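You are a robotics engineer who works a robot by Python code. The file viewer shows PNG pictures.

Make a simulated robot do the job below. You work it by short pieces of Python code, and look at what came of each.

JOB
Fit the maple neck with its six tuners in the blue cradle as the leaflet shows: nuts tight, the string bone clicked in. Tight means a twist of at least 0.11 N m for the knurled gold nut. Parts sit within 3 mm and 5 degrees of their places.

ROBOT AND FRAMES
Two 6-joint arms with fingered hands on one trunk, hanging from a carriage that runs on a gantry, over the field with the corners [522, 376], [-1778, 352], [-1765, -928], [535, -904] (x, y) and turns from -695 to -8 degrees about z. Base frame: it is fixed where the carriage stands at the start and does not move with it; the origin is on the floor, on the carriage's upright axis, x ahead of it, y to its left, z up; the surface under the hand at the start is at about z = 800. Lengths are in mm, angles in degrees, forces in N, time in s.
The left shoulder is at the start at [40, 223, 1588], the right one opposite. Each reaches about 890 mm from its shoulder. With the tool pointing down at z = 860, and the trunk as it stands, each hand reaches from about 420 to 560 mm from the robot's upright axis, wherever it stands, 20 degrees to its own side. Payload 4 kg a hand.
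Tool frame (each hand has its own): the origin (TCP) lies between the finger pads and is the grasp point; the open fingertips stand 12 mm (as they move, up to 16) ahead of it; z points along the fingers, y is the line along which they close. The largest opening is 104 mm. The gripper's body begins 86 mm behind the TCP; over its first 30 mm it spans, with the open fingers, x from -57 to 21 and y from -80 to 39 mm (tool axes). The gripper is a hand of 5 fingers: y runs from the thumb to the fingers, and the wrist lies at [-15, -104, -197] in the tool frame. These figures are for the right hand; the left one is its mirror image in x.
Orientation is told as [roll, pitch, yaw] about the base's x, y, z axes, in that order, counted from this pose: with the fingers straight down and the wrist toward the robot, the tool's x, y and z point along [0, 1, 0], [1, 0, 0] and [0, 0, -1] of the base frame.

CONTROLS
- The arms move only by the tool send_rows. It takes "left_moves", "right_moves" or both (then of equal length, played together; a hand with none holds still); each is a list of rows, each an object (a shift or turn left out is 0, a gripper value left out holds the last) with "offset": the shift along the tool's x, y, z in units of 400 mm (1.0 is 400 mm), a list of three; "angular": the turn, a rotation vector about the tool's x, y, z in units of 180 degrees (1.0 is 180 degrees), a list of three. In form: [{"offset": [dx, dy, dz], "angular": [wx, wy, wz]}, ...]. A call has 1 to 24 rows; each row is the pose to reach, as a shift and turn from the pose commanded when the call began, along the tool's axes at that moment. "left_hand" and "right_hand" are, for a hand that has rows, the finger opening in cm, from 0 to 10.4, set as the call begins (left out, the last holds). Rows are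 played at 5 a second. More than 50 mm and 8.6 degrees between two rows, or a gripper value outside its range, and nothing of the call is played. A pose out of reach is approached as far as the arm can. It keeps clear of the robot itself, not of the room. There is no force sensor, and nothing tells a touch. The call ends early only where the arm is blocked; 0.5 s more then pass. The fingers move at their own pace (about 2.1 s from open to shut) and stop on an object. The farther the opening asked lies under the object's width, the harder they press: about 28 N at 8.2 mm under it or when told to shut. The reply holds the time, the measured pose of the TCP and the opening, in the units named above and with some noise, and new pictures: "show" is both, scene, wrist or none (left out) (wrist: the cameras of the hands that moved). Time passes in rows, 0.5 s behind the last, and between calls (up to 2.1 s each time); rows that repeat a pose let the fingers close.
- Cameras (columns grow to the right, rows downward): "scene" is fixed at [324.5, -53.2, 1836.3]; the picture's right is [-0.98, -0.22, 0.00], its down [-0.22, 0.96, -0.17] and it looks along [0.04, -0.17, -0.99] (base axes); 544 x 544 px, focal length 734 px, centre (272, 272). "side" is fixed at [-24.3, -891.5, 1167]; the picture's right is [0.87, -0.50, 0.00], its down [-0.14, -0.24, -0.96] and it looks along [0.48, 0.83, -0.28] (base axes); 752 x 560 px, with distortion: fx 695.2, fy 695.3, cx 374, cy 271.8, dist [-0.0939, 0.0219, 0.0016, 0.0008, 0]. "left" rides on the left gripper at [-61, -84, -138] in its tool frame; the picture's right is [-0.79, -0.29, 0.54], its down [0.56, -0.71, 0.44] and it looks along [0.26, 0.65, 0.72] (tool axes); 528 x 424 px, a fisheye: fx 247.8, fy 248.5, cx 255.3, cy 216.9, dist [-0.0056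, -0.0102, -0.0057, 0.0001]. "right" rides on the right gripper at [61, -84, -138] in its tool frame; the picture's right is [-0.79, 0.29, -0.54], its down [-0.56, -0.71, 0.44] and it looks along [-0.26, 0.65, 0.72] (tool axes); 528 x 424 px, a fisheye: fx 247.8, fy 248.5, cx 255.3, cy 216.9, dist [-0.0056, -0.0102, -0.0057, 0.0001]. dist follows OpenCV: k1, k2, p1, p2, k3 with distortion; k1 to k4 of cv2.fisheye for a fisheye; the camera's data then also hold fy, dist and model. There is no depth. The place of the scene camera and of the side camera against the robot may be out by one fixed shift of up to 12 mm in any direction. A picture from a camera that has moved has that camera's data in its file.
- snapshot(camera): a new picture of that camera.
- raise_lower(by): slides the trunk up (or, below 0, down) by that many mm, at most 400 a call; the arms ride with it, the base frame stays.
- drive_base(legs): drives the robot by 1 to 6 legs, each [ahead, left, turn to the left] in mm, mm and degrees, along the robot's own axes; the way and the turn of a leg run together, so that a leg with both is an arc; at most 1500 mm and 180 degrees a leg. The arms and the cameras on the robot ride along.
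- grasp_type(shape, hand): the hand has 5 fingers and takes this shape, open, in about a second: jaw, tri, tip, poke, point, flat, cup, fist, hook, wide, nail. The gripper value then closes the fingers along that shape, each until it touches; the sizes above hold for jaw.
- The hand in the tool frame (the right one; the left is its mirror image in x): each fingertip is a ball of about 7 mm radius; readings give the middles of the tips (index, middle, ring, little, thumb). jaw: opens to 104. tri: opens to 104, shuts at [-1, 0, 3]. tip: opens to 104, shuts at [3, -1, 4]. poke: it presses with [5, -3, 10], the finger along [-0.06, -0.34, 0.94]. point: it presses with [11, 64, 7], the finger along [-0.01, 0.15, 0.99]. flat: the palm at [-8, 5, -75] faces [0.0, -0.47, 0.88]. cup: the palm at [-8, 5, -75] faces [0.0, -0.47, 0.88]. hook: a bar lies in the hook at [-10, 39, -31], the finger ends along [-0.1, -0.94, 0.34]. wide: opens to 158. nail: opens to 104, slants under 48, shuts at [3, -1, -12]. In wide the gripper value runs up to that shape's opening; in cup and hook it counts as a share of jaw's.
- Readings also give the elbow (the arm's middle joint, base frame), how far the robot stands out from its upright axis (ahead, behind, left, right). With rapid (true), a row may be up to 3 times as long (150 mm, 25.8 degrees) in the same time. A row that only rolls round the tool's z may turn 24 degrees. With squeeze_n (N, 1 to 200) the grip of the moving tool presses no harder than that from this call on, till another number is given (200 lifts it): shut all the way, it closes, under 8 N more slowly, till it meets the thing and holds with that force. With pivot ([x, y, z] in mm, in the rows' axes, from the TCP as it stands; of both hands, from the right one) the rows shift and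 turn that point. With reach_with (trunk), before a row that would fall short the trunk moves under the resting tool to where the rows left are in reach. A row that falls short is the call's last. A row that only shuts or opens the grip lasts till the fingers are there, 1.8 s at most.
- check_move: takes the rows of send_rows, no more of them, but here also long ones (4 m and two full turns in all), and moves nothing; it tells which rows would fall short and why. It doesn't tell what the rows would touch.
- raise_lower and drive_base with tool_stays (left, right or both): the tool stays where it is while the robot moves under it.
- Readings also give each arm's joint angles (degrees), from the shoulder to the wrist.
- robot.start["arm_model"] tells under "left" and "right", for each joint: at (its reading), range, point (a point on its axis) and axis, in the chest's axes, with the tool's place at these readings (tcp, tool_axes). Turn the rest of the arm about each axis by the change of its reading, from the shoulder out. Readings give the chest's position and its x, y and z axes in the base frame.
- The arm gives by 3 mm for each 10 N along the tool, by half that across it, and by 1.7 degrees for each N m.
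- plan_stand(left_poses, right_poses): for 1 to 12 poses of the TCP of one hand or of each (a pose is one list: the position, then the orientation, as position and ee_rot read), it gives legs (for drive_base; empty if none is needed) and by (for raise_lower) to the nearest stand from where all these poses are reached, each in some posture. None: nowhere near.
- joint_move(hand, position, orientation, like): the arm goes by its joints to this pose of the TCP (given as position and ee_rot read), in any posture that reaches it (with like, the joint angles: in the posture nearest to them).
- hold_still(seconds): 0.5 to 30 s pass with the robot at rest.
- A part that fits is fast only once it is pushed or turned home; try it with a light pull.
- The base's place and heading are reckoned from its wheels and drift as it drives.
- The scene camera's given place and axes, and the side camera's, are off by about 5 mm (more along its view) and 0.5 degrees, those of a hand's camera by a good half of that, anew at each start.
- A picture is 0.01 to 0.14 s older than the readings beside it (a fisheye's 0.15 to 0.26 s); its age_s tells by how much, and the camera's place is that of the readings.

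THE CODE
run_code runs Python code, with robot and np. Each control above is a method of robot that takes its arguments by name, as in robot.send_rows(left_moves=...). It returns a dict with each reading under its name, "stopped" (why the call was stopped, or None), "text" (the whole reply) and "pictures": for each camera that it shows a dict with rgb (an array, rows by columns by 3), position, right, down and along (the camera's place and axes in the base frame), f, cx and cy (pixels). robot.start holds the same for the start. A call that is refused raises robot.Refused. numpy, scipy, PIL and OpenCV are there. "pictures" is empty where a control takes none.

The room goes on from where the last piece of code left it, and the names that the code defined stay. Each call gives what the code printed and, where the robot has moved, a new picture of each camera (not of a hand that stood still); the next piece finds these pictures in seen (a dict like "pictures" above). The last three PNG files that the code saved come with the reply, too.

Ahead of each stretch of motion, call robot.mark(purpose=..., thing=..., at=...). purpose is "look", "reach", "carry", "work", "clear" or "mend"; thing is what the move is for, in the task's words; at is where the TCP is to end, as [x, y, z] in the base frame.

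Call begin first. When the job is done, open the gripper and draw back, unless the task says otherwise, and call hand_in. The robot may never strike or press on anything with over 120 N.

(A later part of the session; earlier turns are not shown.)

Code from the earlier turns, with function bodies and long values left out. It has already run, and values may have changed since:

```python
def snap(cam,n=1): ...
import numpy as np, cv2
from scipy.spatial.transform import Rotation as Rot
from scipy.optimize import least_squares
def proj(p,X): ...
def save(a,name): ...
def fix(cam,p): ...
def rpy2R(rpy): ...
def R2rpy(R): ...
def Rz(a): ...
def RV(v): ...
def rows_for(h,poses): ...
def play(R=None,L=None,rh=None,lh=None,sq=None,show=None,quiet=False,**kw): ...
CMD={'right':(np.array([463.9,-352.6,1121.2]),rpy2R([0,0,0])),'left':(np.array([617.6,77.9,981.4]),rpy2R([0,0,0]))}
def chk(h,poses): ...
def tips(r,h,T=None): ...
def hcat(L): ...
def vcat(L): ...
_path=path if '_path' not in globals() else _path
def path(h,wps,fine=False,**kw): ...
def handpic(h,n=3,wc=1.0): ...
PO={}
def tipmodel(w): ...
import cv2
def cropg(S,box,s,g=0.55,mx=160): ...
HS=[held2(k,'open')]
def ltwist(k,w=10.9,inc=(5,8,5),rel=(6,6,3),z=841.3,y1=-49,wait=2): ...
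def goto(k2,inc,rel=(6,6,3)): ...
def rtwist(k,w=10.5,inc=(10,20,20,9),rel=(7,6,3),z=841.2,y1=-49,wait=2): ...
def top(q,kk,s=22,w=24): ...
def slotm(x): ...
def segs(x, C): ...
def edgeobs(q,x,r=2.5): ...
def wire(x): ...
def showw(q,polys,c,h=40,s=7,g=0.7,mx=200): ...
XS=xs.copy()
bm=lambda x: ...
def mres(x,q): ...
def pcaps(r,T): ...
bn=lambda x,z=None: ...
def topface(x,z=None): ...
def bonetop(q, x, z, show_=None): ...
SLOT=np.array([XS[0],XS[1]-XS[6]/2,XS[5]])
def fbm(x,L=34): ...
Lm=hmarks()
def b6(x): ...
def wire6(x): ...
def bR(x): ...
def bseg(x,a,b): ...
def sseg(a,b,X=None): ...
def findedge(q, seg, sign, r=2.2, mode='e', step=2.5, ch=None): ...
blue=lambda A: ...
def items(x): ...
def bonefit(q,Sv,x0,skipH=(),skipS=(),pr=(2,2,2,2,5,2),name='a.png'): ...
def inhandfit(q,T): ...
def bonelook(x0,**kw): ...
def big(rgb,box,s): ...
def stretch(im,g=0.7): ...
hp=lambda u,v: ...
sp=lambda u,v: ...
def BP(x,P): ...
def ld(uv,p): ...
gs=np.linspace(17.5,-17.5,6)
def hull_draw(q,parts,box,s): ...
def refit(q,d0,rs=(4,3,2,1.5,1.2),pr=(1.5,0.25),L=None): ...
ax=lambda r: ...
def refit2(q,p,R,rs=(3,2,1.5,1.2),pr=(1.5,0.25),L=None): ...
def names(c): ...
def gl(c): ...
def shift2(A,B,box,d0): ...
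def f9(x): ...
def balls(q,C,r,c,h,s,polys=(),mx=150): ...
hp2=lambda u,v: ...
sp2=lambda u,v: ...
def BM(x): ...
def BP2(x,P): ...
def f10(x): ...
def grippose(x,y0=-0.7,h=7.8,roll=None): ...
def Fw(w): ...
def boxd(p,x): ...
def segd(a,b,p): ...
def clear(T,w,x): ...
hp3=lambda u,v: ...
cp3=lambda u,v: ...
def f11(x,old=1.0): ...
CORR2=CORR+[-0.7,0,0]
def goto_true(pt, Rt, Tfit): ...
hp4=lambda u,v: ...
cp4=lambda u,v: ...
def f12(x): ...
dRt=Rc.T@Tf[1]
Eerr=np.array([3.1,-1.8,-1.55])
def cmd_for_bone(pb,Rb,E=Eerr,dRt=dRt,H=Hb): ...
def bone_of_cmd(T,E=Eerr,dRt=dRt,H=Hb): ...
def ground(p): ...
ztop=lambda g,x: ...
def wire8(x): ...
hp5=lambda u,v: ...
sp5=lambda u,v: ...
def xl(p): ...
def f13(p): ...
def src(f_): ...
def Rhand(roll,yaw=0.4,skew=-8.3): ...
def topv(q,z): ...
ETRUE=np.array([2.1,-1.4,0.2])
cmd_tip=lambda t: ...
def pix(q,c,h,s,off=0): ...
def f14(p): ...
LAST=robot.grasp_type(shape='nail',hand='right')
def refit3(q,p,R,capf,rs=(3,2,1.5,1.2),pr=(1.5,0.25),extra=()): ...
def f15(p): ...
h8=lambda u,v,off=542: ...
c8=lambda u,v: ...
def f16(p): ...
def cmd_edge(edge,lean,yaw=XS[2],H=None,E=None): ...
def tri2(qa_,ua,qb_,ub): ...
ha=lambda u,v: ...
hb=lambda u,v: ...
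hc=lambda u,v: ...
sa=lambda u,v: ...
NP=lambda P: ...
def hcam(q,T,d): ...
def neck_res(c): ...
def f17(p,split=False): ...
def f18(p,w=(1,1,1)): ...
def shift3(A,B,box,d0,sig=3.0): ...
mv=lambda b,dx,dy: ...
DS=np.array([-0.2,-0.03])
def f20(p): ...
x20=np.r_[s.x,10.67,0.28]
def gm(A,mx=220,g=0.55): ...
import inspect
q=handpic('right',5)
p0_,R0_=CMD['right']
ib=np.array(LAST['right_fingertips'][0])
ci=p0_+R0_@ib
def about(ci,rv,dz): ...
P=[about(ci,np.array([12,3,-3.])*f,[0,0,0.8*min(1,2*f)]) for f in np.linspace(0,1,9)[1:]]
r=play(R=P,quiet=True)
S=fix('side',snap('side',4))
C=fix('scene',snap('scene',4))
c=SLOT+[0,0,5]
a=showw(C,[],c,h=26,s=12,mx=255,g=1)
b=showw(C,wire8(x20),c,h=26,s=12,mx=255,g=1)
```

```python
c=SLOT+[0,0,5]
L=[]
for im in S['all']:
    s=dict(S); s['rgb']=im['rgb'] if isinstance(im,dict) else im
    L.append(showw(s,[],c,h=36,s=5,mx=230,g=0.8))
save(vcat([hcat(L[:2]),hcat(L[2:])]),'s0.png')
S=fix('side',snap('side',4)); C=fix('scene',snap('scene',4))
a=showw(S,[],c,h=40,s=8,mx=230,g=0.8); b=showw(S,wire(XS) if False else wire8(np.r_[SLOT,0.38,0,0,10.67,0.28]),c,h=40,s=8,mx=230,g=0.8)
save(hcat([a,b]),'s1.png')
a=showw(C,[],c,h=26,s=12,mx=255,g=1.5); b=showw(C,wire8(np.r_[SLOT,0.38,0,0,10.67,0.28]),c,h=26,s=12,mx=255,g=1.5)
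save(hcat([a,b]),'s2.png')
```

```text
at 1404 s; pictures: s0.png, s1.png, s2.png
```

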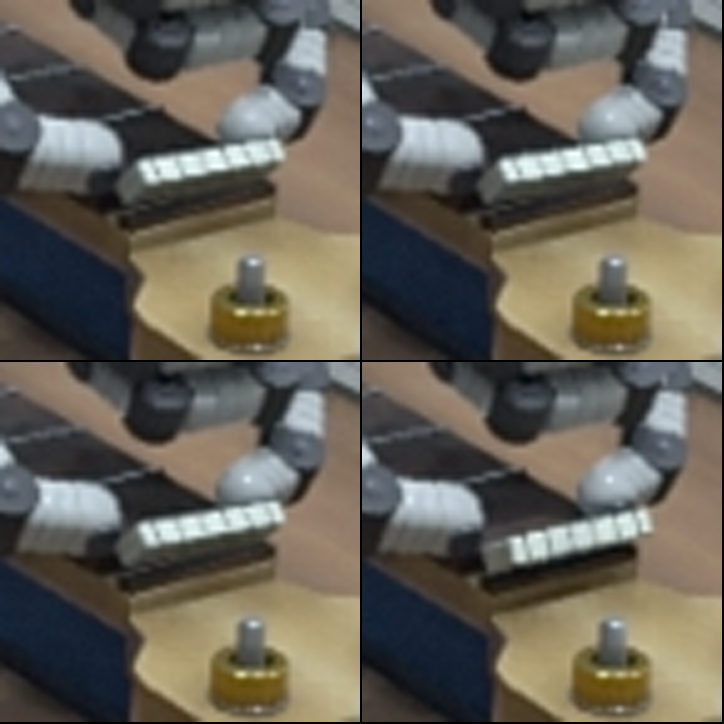

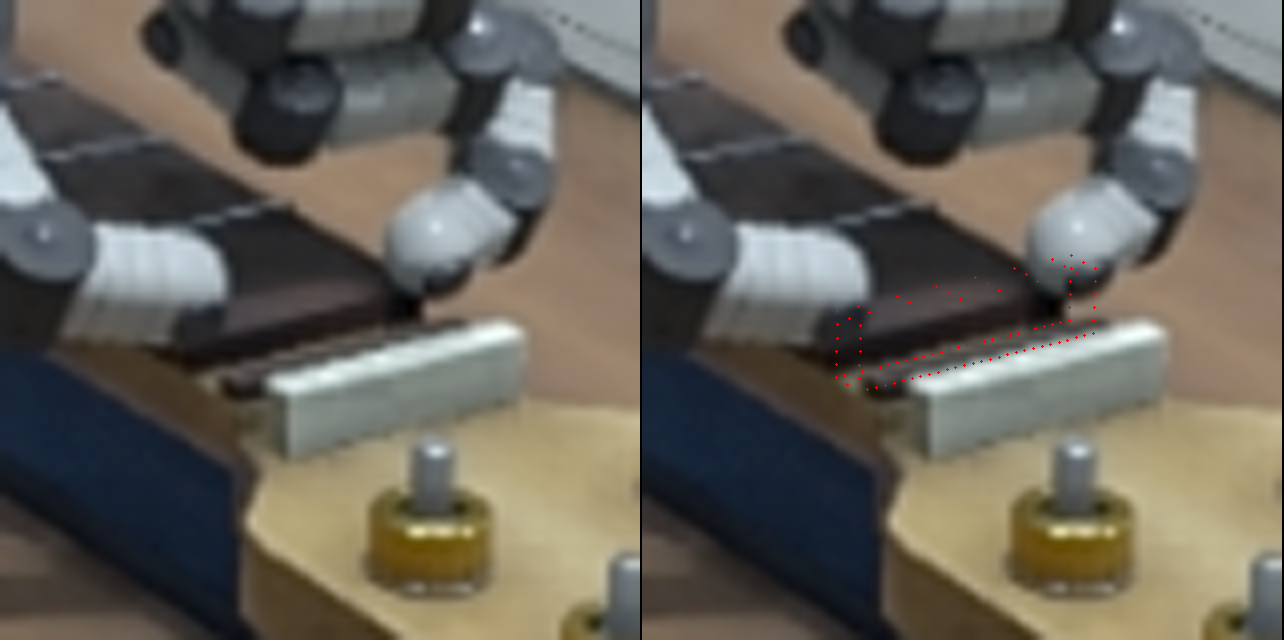

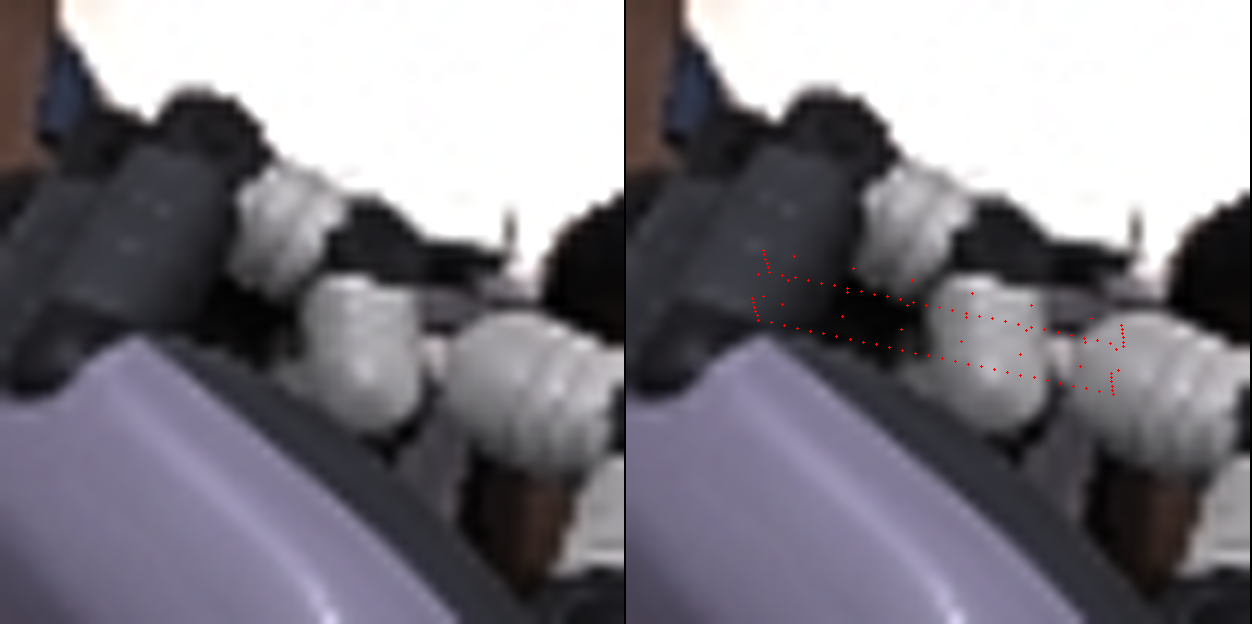

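```python
print(gs,XS,NP if np.size(NP)<40 else np.shape(NP),ETRUE,Eerr,dRt,CORR2)
```

```text
[ 17.5  10.5   3.5  -3.5 -10.5 -17.5] [ 421.64 -271.92    0.38   21.51  846.39  840.75    7.12    4.81  844.06] <function <lambda> at 0x7f33516316c0> [ 2.1 -1.4  0.2] [ 3.1  -1.8  -1.55] [[ 1.   -0.02  0.02]
 [ 0.02  1.   -0.01]
 [-0.02  0.01  1.  ]] [ 0.15 -1.17 -1.92]
at 1404 s; pictures: none, as the robot has not moved
```

```python
S=fix('side',snap('side',12)); C=fix('scene',snap('scene',8))
c=SLOT+[0,0,5]; sb_=pix(S,c,40,8)
obs=[([-21.25,2.92,0],(287,393)),([-21.25,-2.92,0],(267,381)),([-21.25,2.92,10.39],(289,456)),([21.25,2.92,0],(524,331)),([21.25,2.92,10.39],(527,388)),([21.25,-2.92,0],(507,321))]
def f(p):
    x=np.r_[p[0],p[1],845.77,p[2],180,p[3],10.67,0.28]
    return np.r_[np.concatenate([proj(S,BP2(x,[a]))[0]+DS-sb_(*b) for a,b in obs]),p[3]/2]
s=least_squares(f,[424,-288,0,0]); print(s.x,s.x[:2]-SLOT[:2],s.fun.round(2))
xU=np.r_[s.x[0],s.x[1],845.77,s.x[2],180,s.x[3],10.67,0.28]
c2=xU[:3]-[0,0,4]
save(hcat([showw(S,[],c2,h=28,s=12,mx=230,g=0.8),showw(S,wire8(xU)[:10]+wire(XS),c2,h=28,s=12,mx=230,g=0.8)]),'s1.png')
def hi(C,c,h,s,lo=200):
    u=np.round(proj(C,np.array([c]))[0]).astype(int); im=C['rgb'][u[1]-h:u[1]+h,u[0]-h:u[0]+h].astype(np.float32)
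    im=np.clip((im-lo)/(255-lo),0,1)*255; return cv2.resize(im.astype(np.uint8),None,fx=s,fy=s,interpolation=cv2.INTER_CUBIC)
save(hcat([hi(C,c2,26,12),showw(C,wire8(xU)[:10]+wire(XS),c2,h=26,s=12,mx=255,g=1.5)]),'s2.png')
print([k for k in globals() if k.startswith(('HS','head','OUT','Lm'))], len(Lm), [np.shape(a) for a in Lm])
```

```text
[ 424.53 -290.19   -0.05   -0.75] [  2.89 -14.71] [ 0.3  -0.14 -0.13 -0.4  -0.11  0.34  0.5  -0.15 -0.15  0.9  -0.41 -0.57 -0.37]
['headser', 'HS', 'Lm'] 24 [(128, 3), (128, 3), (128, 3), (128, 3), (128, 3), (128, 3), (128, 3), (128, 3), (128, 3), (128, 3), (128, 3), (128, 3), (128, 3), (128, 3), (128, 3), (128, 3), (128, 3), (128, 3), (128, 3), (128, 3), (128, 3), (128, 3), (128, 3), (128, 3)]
at 1407 s; pictures: s1.png, s2.png
```

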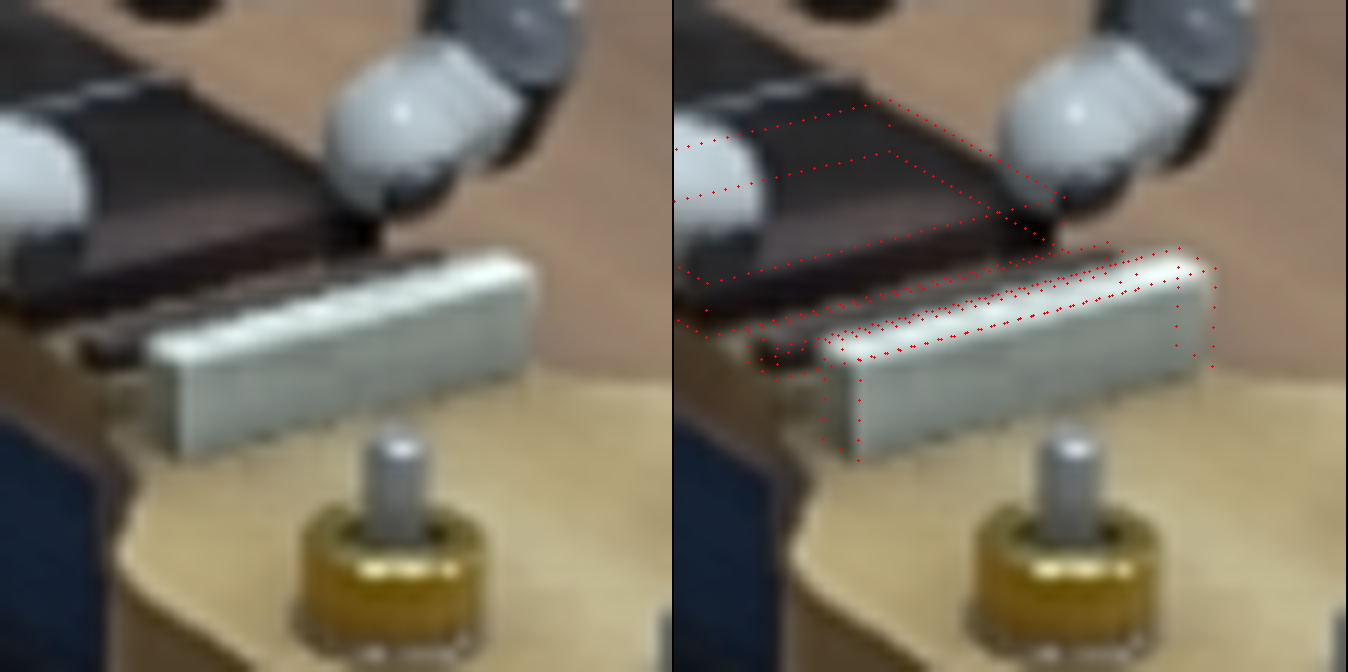

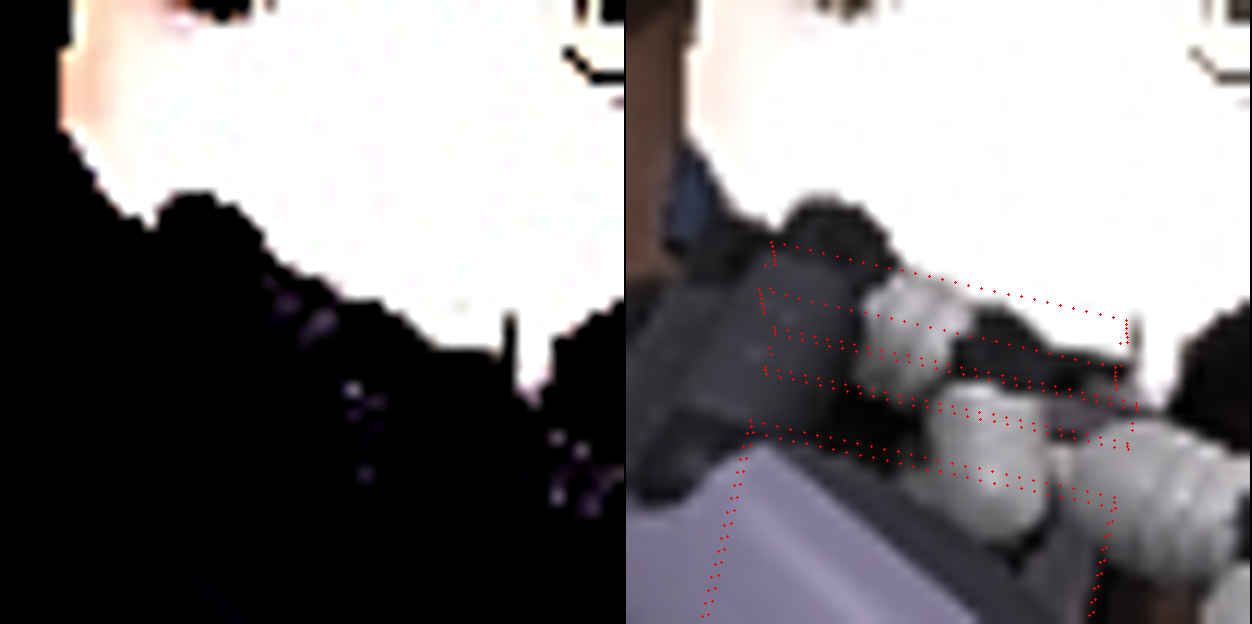

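```python
print(HS if np.size(HS)<80 else (type(HS),np.shape(HS)))
Fi=np.array([8.2,26.9,4.4]); Ft=np.array([0.4,-28.9,2.7]); dl=(Fi-Ft)/np.linalg.norm(Fi-Ft); GP=Ft+28.45*dl
Rd=rpy2R([0,0,0]); v=Rd@dl; ax=np.cross(v,[1,0,0.]); Rv=Rot.from_rotvec(ax/np.linalg.norm(ax)*np.arccos(v[0])).as_matrix()@Rd
print(GP,R2rpy(Rv))
def gpose(c,th,yaw=0.38,pitch=0,E=(0,0,0)):
    R=Rz(yaw)@RV([0,pitch,0])@RV([th,0,0])@Rv; return (np.array(c,float)-R@GP-np.array(E,float),R)
fake={'right_fingertips':[Fi,[-9.7,-3.6,-50],[-26,-7,-57],[-42,-9,-62],Ft],'right_gripper_width':40.3}
def clear(T,r=fake):
    out=[]
    obs=[np.array([p[0],p[1],z])+[rr*np.cos(a),rr*np.sin(a),0] for p in (PO.values() if isinstance(PO,dict) else PO) for z,rr in((853.9,2.6),(845,8.4)) for a in np.linspace(0,6.28,12)]
    obs+=[SLOT+[x,y,5.65] for x in np.linspace(-22,22,12) for y in np.arange(3.6,160,3)]+[SLOT+[x,y,3.3] for x in np.linspace(-21.5,21.5,12) for y in(-3.55,-6,-8.35)]+[SLOT+[x,y,-5.65] for x in np.linspace(-30,30,16) for y in np.arange(-150,-20,4)]
    O=np.array(obs)
    for k,a,b,rr in pcaps(r,T):
        t=np.clip((O-a)@(b-a)/max((b-a)@(b-a),1e-9),0,1); out.append(round(float(np.linalg.norm(O-a-np.outer(t,b-a),axis=1).min()-rr),1))
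    return out
for nm,c_,th in(('pickA',SLOT+[2.9,-14.7,1.9],-15),('setA',SLOT+[0,16,12.2],40),('setA',SLOT+[0,16,12.0],45),('pickB',SLOT+[0,18,9.2],-57),('ins',SLOT+[0,0,10],33)):
    T=gpose(c_,th); print(nm,T[0].round(1),R2rpy(T[1]).round(1),clear(T))
PP=[gpose(SLOT+[0,0,30],-15),gpose(SLOT+[2.9,-14.7,1.9],-15),gpose(SLOT+[0,0,30],10),gpose(SLOT+[0,16,12.2],45),gpose(SLOT+[0,18,20],0),gpose(SLOT+[0,18,9.2],-57),gpose(SLOT+[0,10,25],0),gpose(SLOT+[0,0,10],33)]
print(robot.check_move(right_moves=rows_for('right',PP))['text'][:600])
```

```text
139, 149],
        [124, 139, 149],
        [125, 139, 150],
        ...,
        [176, 193, 209],
        [176, 194, 210],
        [176, 195, 211]],

       ...,

       [[ 11,   8,   8],
        [ 11,   8,   8],
        [ 13,   9,   9],
        ...,
        [168, 147, 114],
        [167, 146, 113],
        [168, 147, 114]],

       [[ 12,   7,   8],
        [ 11,   7,   7],
        [ 12,   8,   8],
        ...,
        [170, 149, 116],
        [169, 149, 115],
        [168, 148, 114]],

       [[ 12,   7,   9],
        [ 12,   8,   8],
        [ 12,   8,   8],
        ...,
        [170, 150, 119],
        [169, 150, 117],
        [168, 149, 115]]], shape=(560, 752, 3), dtype=uint8)}, {'position': array([ -24.3, -891.5, 1167. ]), 'right': array([ 0.87, -0.5 ,  0.  ]), 'down': array([-0.14, -0.24, -0.96]), 'along': array([ 0.48,  0.83, -0.28]), 'f': 695.2, 'cx': 374.0, 'cy': 271.8, 'fy': 695.3, 'dist': array([-0.09,  0.02,  0.  ,  0.  ,  0.  ]), 'model': 'radial', 'age_s': 0.056, 'rgb': array([[[121, 135, 148],
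        [123, 137, 149],
        [124, 138, 149],
        ...,
        [179, 198, 212],
        [179, 198, 213],
        [178, 196, 213]],

       [[122, 137, 149],
        [122, 137, 148],
        [124, 139, 150],
        ...,
        [177, 196, 211],
        [177, 196, 211],
        [178, 196, 213]],

       [[122, 137, 149],
        [124, 139, 151],
        [125, 140, 152],
        ...,
        [177, 196, 211],
        [177, 195, 210],
        [177, 196, 212]],

       ...,

       [[ 11,   9,  10],
        [ 10,   8,   8],
        [ 10,   8,   8],
        ...,
        [168, 147, 114],
        [167, 147, 113],
        [167, 147, 113]],

       [[ 10,   8,   9],
        [ 12,   9,  10],
        [ 12,   9,  10],
        ...,
        [169, 149, 116],
        [168, 148, 114],
        [167, 148, 114]],

       [[ 10,   7,   8],
        [ 13,   9,  10],
        [ 12,   8,   9],
        ...,
        [169, 150, 117],
        [168, 149, 116],
        [168, 148, 114]]], shape=(560, 752, 3), dtype=uint8)}, {'position': array([ -24.3, -891.5, 1167. ]), 'right': array([ 0.87, -0.5 ,  0.  ]), 'down': array([-0.14, -0.24, -0.96]), 'along': array([ 0.48,  0.83, -0.28]), 'f': 695.2, 'cx': 374.0, 'cy': 271.8, 'fy': 695.3, 'dist': array([-0.09,  0.02,  0.  ,  0.  ,  0.  ]), 'model': 'radial', 'age_s': 0.056, 'rgb': array([[[123, 136, 148],
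        [121, 136, 147],
        [123, 138, 149],
        ...,
        [179, 197, 213],
        [179, 197, 213],
        [179, 198, 215]],

       [[121, 135, 147],
        [123, 138, 149],
        [124, 139, 151],
        ...,
        [178, 196, 213],
        [178, 196, 212],
        [178, 196, 213]],

       [[122, 137, 149],
        [123, 139, 150],
        [124, 139, 150],
        ...,
        [177, 195, 212],
        [177, 196, 211],
        [178, 196, 212]],

       ...,

       [[ 10,   8,   8],
        [ 11,   9,   8],
        [ 10,   8,   7],
        ...,
        [168, 148, 114],
        [168, 147, 113],
        [167, 147, 112]],

       [[ 11,   9,   9],
        [ 10,   8,   7],
        [ 11,   9,   8],
        ...,
        [169, 150, 116],
        [168, 149, 115],
        [168, 148, 114]],

       [[ 10,   9,   9],
        [ 12,  10,   9],
        [ 12,  10,   9],
        ...,
        [171, 152, 118],
        [170, 151, 118],
        [168, 149, 116]]], shape=(560, 752, 3), dtype=uint8)}, {'position': array([ -24.3, -891.5, 1167. ]), 'right': array([ 0.87, -0.5 ,  0.  ]), 'down': array([-0.14, -0.24, -0.96]), 'along': array([ 0.48,  0.83, -0.28]), 'f': 695.2, 'cx': 374.0, 'cy': 271.8, 'fy': 695.3, 'dist': array([-0.09,  0.02,  0.  ,  0.  ,  0.  ]), 'model': 'radial', 'age_s': 0.056, 'rgb': array([[[121, 137, 148],
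        [122, 137, 148],
        [123, 138, 149],
        ...,
        [178, 195, 211],
        [179, 196, 212],
        [180, 197, 212]],

       [[122, 136, 149],
        [122, 137, 149],
        [123, 138, 150],
        ...,
        [177, 195, 211],
        [178, 195, 211],
        [178, 195, 211]],

       [[123, 137, 149],
        [124, 138, 150],
        [124, 139, 151],
        ...,
        [177, 195, 211],
        [177, 195, 211],
        [177, 195, 211]],

       ...,

       [[ 11,   8,   8],
        [ 10,   7,   7],
        [ 11,   8,   8],
        ...,
        [169, 147, 113],
        [168, 147, 113],
        [168, 148, 114]],

       [[ 10,   7,   8],
        [ 10,   7,   8],
        [ 11,   8,   8],
        ...,
        [170, 149, 116],
        [169, 148, 114],
        [167, 147, 113]],

       [[ 11,   7,   8],
        [ 12,   8,   9],
        [  9,   6,   6],
        ...,
        [170, 151, 117],
        [169, 149, 115],
        [169, 148, 114]]], shape=(560, 752, 3), dtype=uint8)}]}, {'position': array([ 417.13, -310.68,  977.36]), 'right': array([-0.3 , -0.77,  0.56]), 'down': array([-0.89,  0.01, -0.46]), 'along': array([ 0.35, -0.64, -0.69]), 'f': 247.8, 'cx': 255.3, 'cy': 216.9, 'fy': 248.5, 'dist': array([-0.01, -0.01, -0.01,  0.  ]), 'model': 'fisheye', 'age_s': 0.193, 'rgb': array([[[0, 0, 0],
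        [0, 0, 0],
        [0, 0, 0],
        ...,
        [0, 0, 0],
        [0, 0, 1],
        [1, 1, 1]],

       [[0, 0, 0],
        [0, 0, 0],
        [0, 0, 0],
        ...,
        [0, 0, 0],
        [0, 0, 1],
        [0, 0, 1]],

       [[0, 0, 0],
        [0, 0, 0],
        [0, 0, 0],
        ...,
        [0, 0, 0],
        [0, 0, 0],
        [0, 0, 0]],

       ...,

       [[0, 0, 0],
        [1, 1, 1],
        [1, 1, 1],
        ...,
        [1, 0, 0],
        [1, 1, 1],
        [0, 0, 0]],

       [[0, 0, 0],
        [0, 0, 0],
        [0, 0, 0],
        ...,
        [1, 0, 1],
        [0, 0, 0],
        [1, 1, 0]],

       [[0, 0, 0],
        [0, 0, 0],
        [0, 0, 0],
        ...,
        [0, 1, 1],
        [0, 0, 0],
        [0, 0, 0]]], shape=(424, 528, 3), dtype=uint8), 'T': (array([ 445.42, -414.44,  845.34]), array([[ 0.64,  0.77,  0.03],
       [ 0.77, -0.64, -0.03],
       [-0.  ,  0.05, -1.  ]])), 'raw': {'position': array([ 416.6, -309.2,  978.9]), 'right': array([-0.3 , -0.77,  0.56]), 'down': array([-0.88,  0.01, -0.47]), 'along': array([ 0.35, -0.64, -0.69]), 'f': 247.8, 'cx': 255.3, 'cy': 216.9, 'fy': 248.5, 'dist': array([-0.01, -0.01, -0.01,  0.  ]), 'model': 'fisheye', 'age_s': 0.193, 'rgb': array([[[0, 0, 0],
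        [0, 0, 0],
        [0, 0, 0],
        ...,
        [0, 0, 0],
        [0, 0, 1],
        [1, 1, 1]],

       [[0, 0, 0],
        [0, 0, 0],
        [0, 0, 0],
        ...,
        [0, 0, 0],
        [0, 0, 1],
        [0, 0, 1]],

       [[0, 0, 0],
        [0, 0, 0],
        [0, 0, 0],
        ...,
        [0, 0, 0],
        [0, 0, 0],
        [0, 0, 0]],

       ...,

       [[0, 0, 0],
        [1, 1, 1],
        [1, 1, 1],
        ...,
        [1, 0, 0],
        [1, 1, 1],
        [0, 0, 0]],

       [[0, 0, 0],
        [0, 0, 0],
        [0, 0, 0],
        ...,
        [1, 0, 1],
        [0, 0, 0],
        [1, 1, 0]],

       [[0, 0, 0],
        [0, 0, 0],
        [0, 0, 0],
        ...,
        [0, 1, 1],
        [0, 0, 0],
        [0, 0, 0]]], shape=(424, 528, 3), dtype=uint8)}, 'h': 'right'})]
[ 4.34 -0.74  3.56] [ 0.12 -1.73 -7.96]
pickA [ 424.6 -293.5  847.2] [-14.8  -3.7  -6.9] [3.4, 14.5, 34.8, -1.3, 10.7, 27.6, 31.8, 31.8, 29.5, 29.5, 48.6, 50.2, 69.7]
setA [ 421.7 -265.1  852.9] [39.8  3.8 -6.8] [1.5, 14.3, 34.7, 0.4, 15.3, 29.3, 20.2, 20.2, 10.5, 9.0, 9.8, 28.9, 27.0]
setA [ 421.7 -265.1  852.2] [44.7  4.4 -6.5] [1.4, 13.6, 32.7, 0.3, 14.1, 26.2, 17.8, 17.8, 7.5, 4.8, 4.9, 22.3, 17.8]
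pickB [ 421.7 -256.9  855.6] [-56.8  -7.6  -2.5] [-0.4, 11.2, 25.6, -1.4, 7.3, 15.1, 28.6, 28.6, 46.0, 47.0, 67.5, 19.9, 36.1]
ins [ 421.7 -281.1  851.4] [32.8  2.9 -7.2] [0.8, 15.6, 37.8, -0.1, 17.3, 26.0, 19.0, 19.0, 2.7, 2.7, 19.2, 34.0, 34.5]
every row is in reach
right fingertips at the last pose, as now bent (base frame): [[446.0, -286.0, 866.0], [417.0, -316.0, 887.0], [411.0, -334.0, 886.0], [407.0, -350.0, 882.0], [400.0, -286.0, 863.0]]
at 1410 s; pictures: scene, side
```

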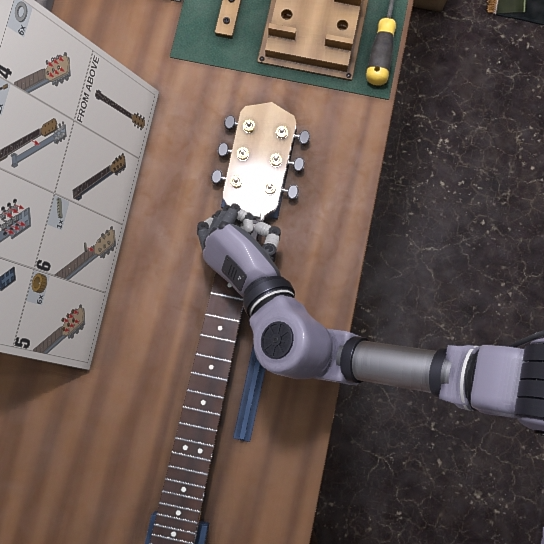

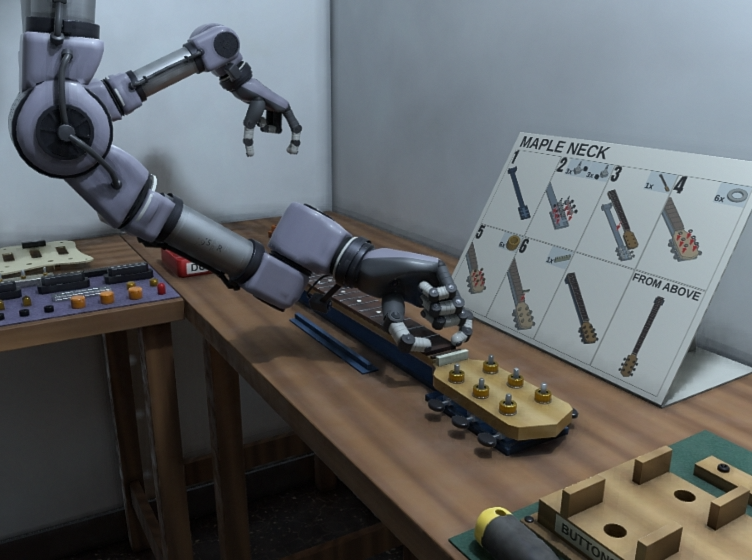

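```python
EA=np.array([1.9,-1.8,0.4]); cA=SLOT+[0.5,-14.7,-5.65+7.2]; thA=-12
p_,R_=CMD['right']
Tup=gpose(cA+[0,5,27],thA-3,E=EA); Tpre=gpose(cA+[0,0,11],thA,E=EA)
P=path('right',[(p_+[0,0,9],R_),Tup],v=60,w=35)
print(len(P),chk('right',P),Tup[0])
robot.mark(purpose='mend',thing='string bone',at=[float(v) for v in Tpre[0]])
play(R=P,rh=52,sq=200,quiet=True)
r=robot.grasp_type(shape='tip',hand='right'); print(r['right_position'],r['right_gripper_width'],r['stopped'])
P=path('right',[Tpre],v=16,fine=True); print(len(P))
play(R=P,rh=54,quiet=True)
print(LAST['right_position'],LAST['right_ee_rot'],LAST['right_gripper_width'],LAST['right_fingertips'],LAST['stopped'],CMD['right'][0])
```

```text
3 every row is in reach [ 420.28 -286.7   873.48]
Traceback (most recent call last):
  File "code469", line 7, in <module>
    play(R=P,rh=52,sq=200,quiet=True)
    ~~~~^^^^^^^^^^^^^^^^^^^^^^^^^^^^^
Refused: row 2 steps farther than a row can; nothing moved
at 1412 s; pictures: scene, side
```

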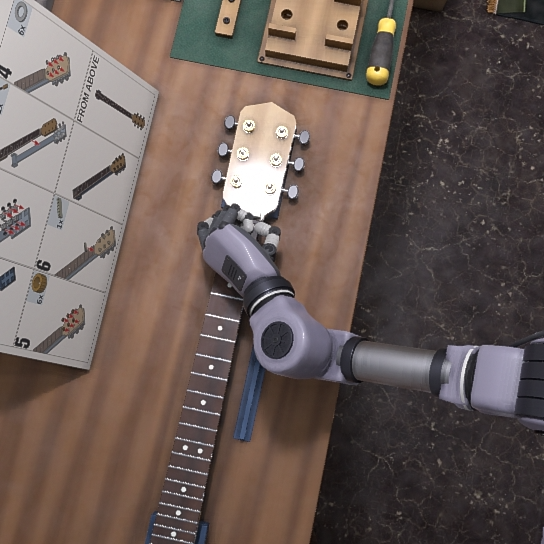

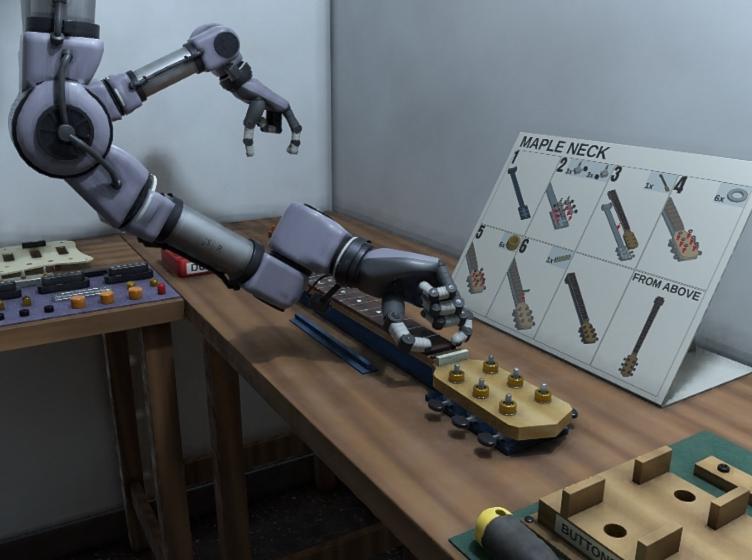

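```python
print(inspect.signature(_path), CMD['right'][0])
P=path('right',[(p_+[0,0,9],R_),Tup],v=8,w=7)
print(len(P),chk('right',P),[ (np.round(a[0],1).tolist()) for a in P])
play(R=P,rh=52,sq=200,quiet=True)
r=robot.grasp_type(shape='tip',hand='right'); print(r['right_position'],r['right_gripper_width'],r['stopped'])
P=path('right',[Tpre],v=3,fine=True); print(len(P))
play(R=P,rh=54,quiet=True)
print(LAST['right_position'],LAST['right_ee_rot'],LAST['right_gripper_width'],LAST['right_fingertips'],LAST['stopped'],CMD['right'][0])
```

```text
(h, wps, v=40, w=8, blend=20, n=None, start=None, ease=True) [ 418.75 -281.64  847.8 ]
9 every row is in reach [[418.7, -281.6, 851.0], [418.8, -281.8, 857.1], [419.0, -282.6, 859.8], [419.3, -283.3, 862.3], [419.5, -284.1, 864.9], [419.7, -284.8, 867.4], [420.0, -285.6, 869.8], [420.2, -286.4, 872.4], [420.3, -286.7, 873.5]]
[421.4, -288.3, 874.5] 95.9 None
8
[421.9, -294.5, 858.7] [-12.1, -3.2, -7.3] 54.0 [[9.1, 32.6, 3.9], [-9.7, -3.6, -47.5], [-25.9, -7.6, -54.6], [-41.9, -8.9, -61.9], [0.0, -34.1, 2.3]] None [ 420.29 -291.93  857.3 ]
at 1419 s; pictures: scene, right, side
```

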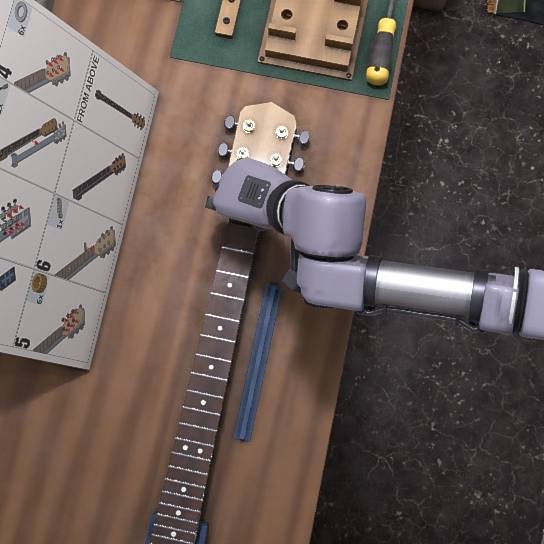

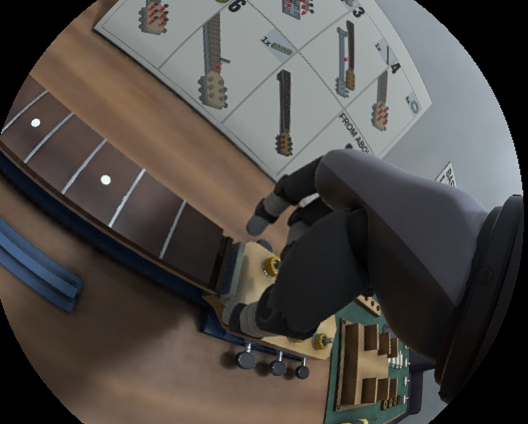

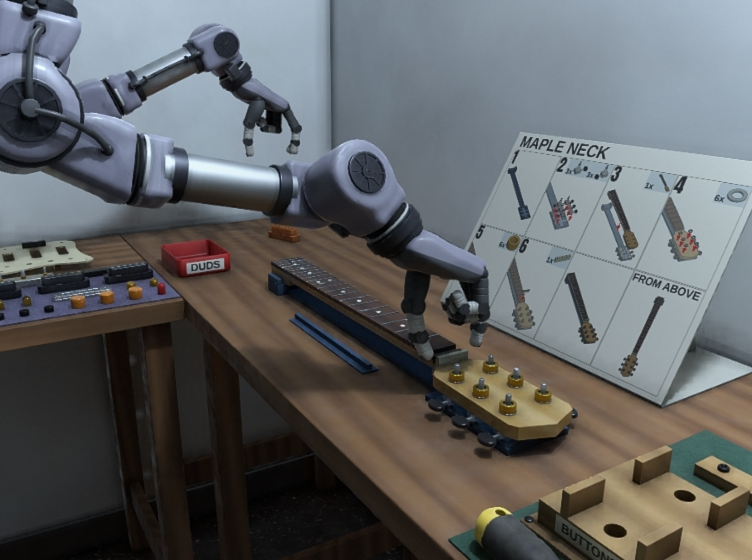

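```python
q=handpic('right',8); S=fix('side',snap('side',12))
q2=refit2(q,CMD['right'][0]+EA,CMD['right'][1]@dRt)
T=q2['T']; tp=tips(LAST,'right',T); print((tp[[0,4]]-SLOT).round(2),(tp[[0,4]]+T[1]@CORR2-SLOT).round(2), R2rpy(T[1]),R2rpy(CMD['right'][1]))
tc=tp+T[1]@CORR2
c2=xU[:3]+[0,0,2]
a=balls(q2,[tc[0]],6.7,c2,62,7,polys=wire8(xU)[:10]+wire(XS)); b=balls(q2,[tc[4]],8.3,c2,62,7)
save(hcat([a,b]),'s1.png')
a=balls(S,[tc[0]],6.7,c2,42,9,polys=wire8(xU)[:10],mx=200); b=balls(S,[tc[4]],8.3,c2,42,9,mx=200)
save(hcat([a,b]),'s2.png')
```

```text
camfit [ 1.12 -3.12 -2.89 -1.37  0.92  0.17] [0.09 0.14 0.16 0.1  0.16 0.07] 0.8 tcp-cmd [ 3.02 -4.92 -2.49]
[[ 35.3  -18.08   9.8 ]
 [-32.02 -17.    10.27]] [[ 34.14 -17.35  11.59]
 [-33.18 -16.28  12.06]] [-12.26  -2.6   -8.21] [-11.78  -3.34  -7.05]
at 1419 s; pictures: s1.png, s2.png
```

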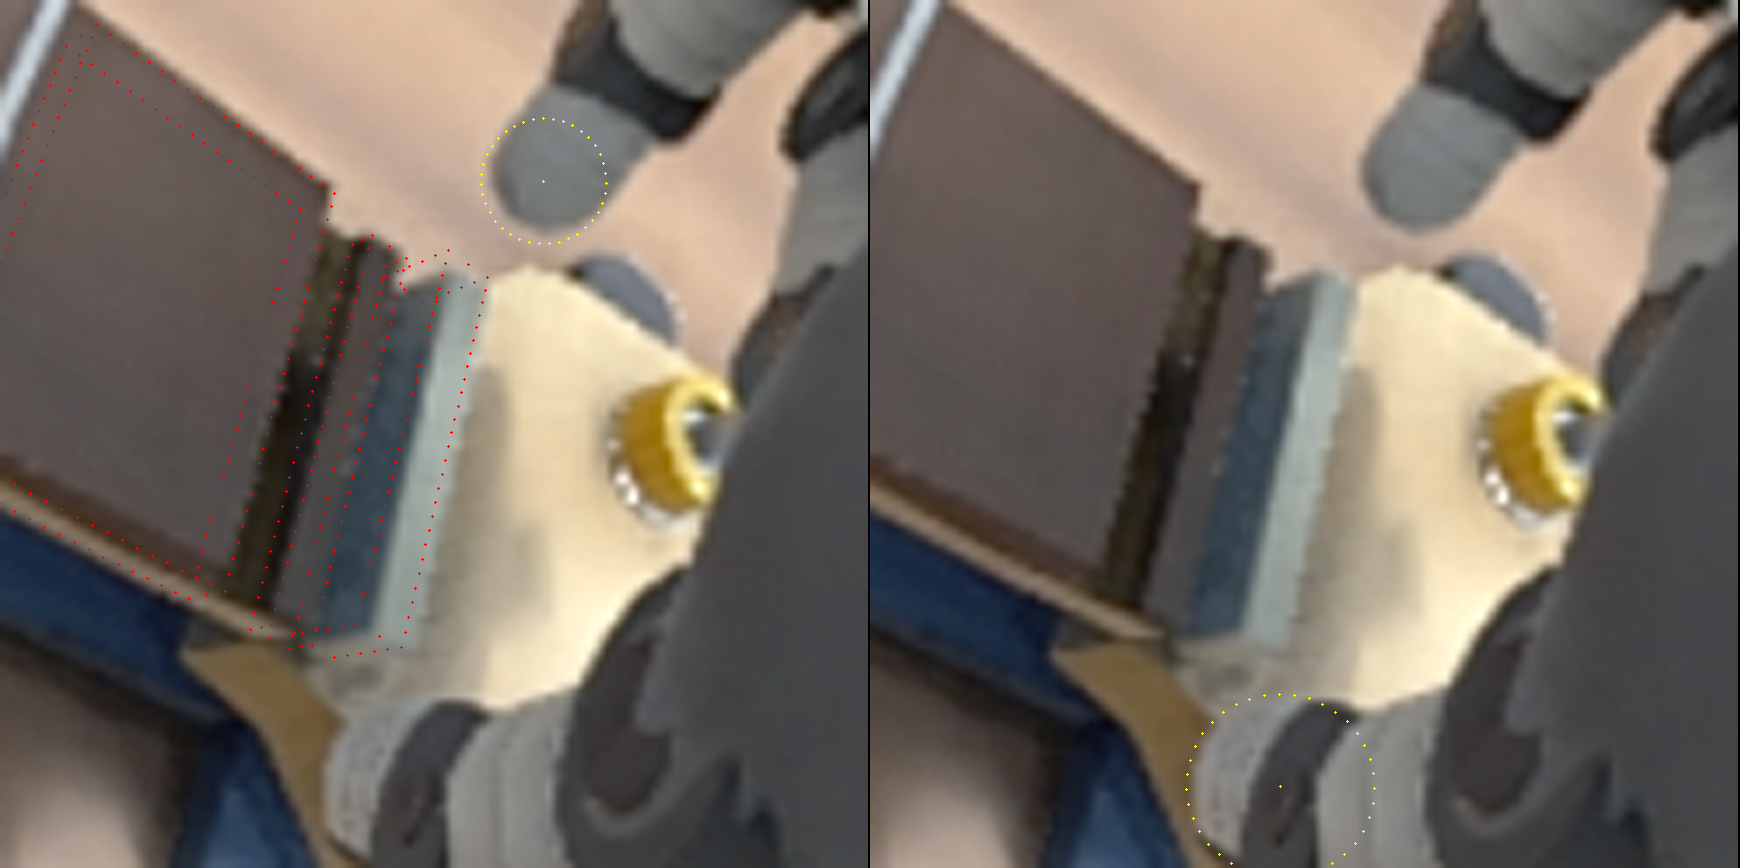

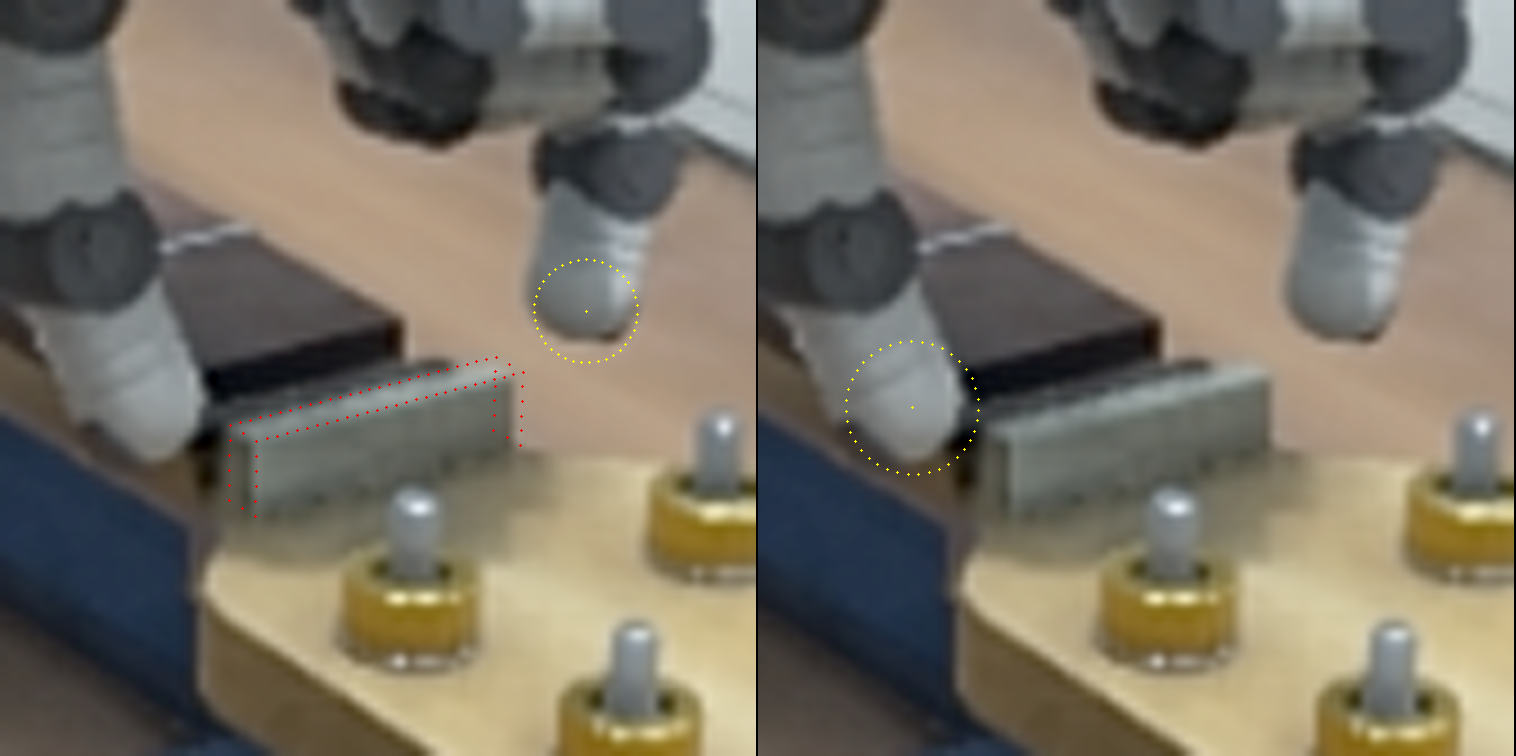

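```python
hb=pix(q2,c2,62,7); sb_=pix(S,c2,42,9)
def tri2(obs,x0):
    s=least_squares(lambda p:np.concatenate([proj(cam,np.array([p]))[0]+d-uv for cam,uv,d in obs]),x0); return (s.x-SLOT).round(2),s.fun.round(2)
Z2=np.zeros(2)
print('index',tri2([(q2,hb(548,174),Z2),(S,sb_(586,288),DS)],tc[0]))
print('fb far corner',tri2([(q2,hb(330,186),Z2),(S,sb_(402,316),DS)],SLOT))
print('bone far front top',tri2([(q2,hb(488,286),Z2),(S,sb_(512,376),DS)],SLOT))
print('bone near front top',tri2([(q2,hb(412,650),Z2),(S,sb_(252,441),DS)],SLOT))
print('bone near back top',tri2([(q2,hb(368,637),Z2),(S,sb_(226,428),DS)],SLOT))
save(hcat([showw(q2,[],SLOT+[-22,-14,5],h=30,s=13,mx=150),showw(S,[],SLOT+[-22,-14,8],h=22,s=17,mx=150)]),'s1.png')
save(hcat([showw(q2,[],SLOT+[24,-10,5],h=30,s=13,mx=220),showw(S,[],SLOT+[24,-10,8],h=22,s=17,mx=180)]),'s2.png')
print(tipmodel(40))
```

```text
index (array([ 34.14, -16.51,  13.56]), array([ 0.44, -0.4 , -0.62,  0.71]))
fb far corner (array([21.55,  4.61,  5.88]), array([-0.13,  0.12,  0.21, -0.2 ]))
bone far front top (array([ 22.8 , -17.82,   5.32]), array([-0.19,  0.18,  0.29, -0.29]))
bone near front top (array([-18.49, -18.27,   5.39]), array([-0.23,  0.22,  0.44, -0.31]))
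bone near back top (array([-19.14, -13.1 ,   5.21]), array([-0.12,  0.12,  0.25, -0.17]))
([array([ 7.96, 26.5 ,  4.  ]), array([  8.13,  36.8 , -10.27]), array([  8.22,  44.8 , -34.45]), array([  9.,  33., -75.])], [array([  0. , -27.5,   3. ]), array([  0. , -32.8, -21. ]), array([  0., -36., -51.])])
at 1419 s; pictures: s1.png, s2.png
```

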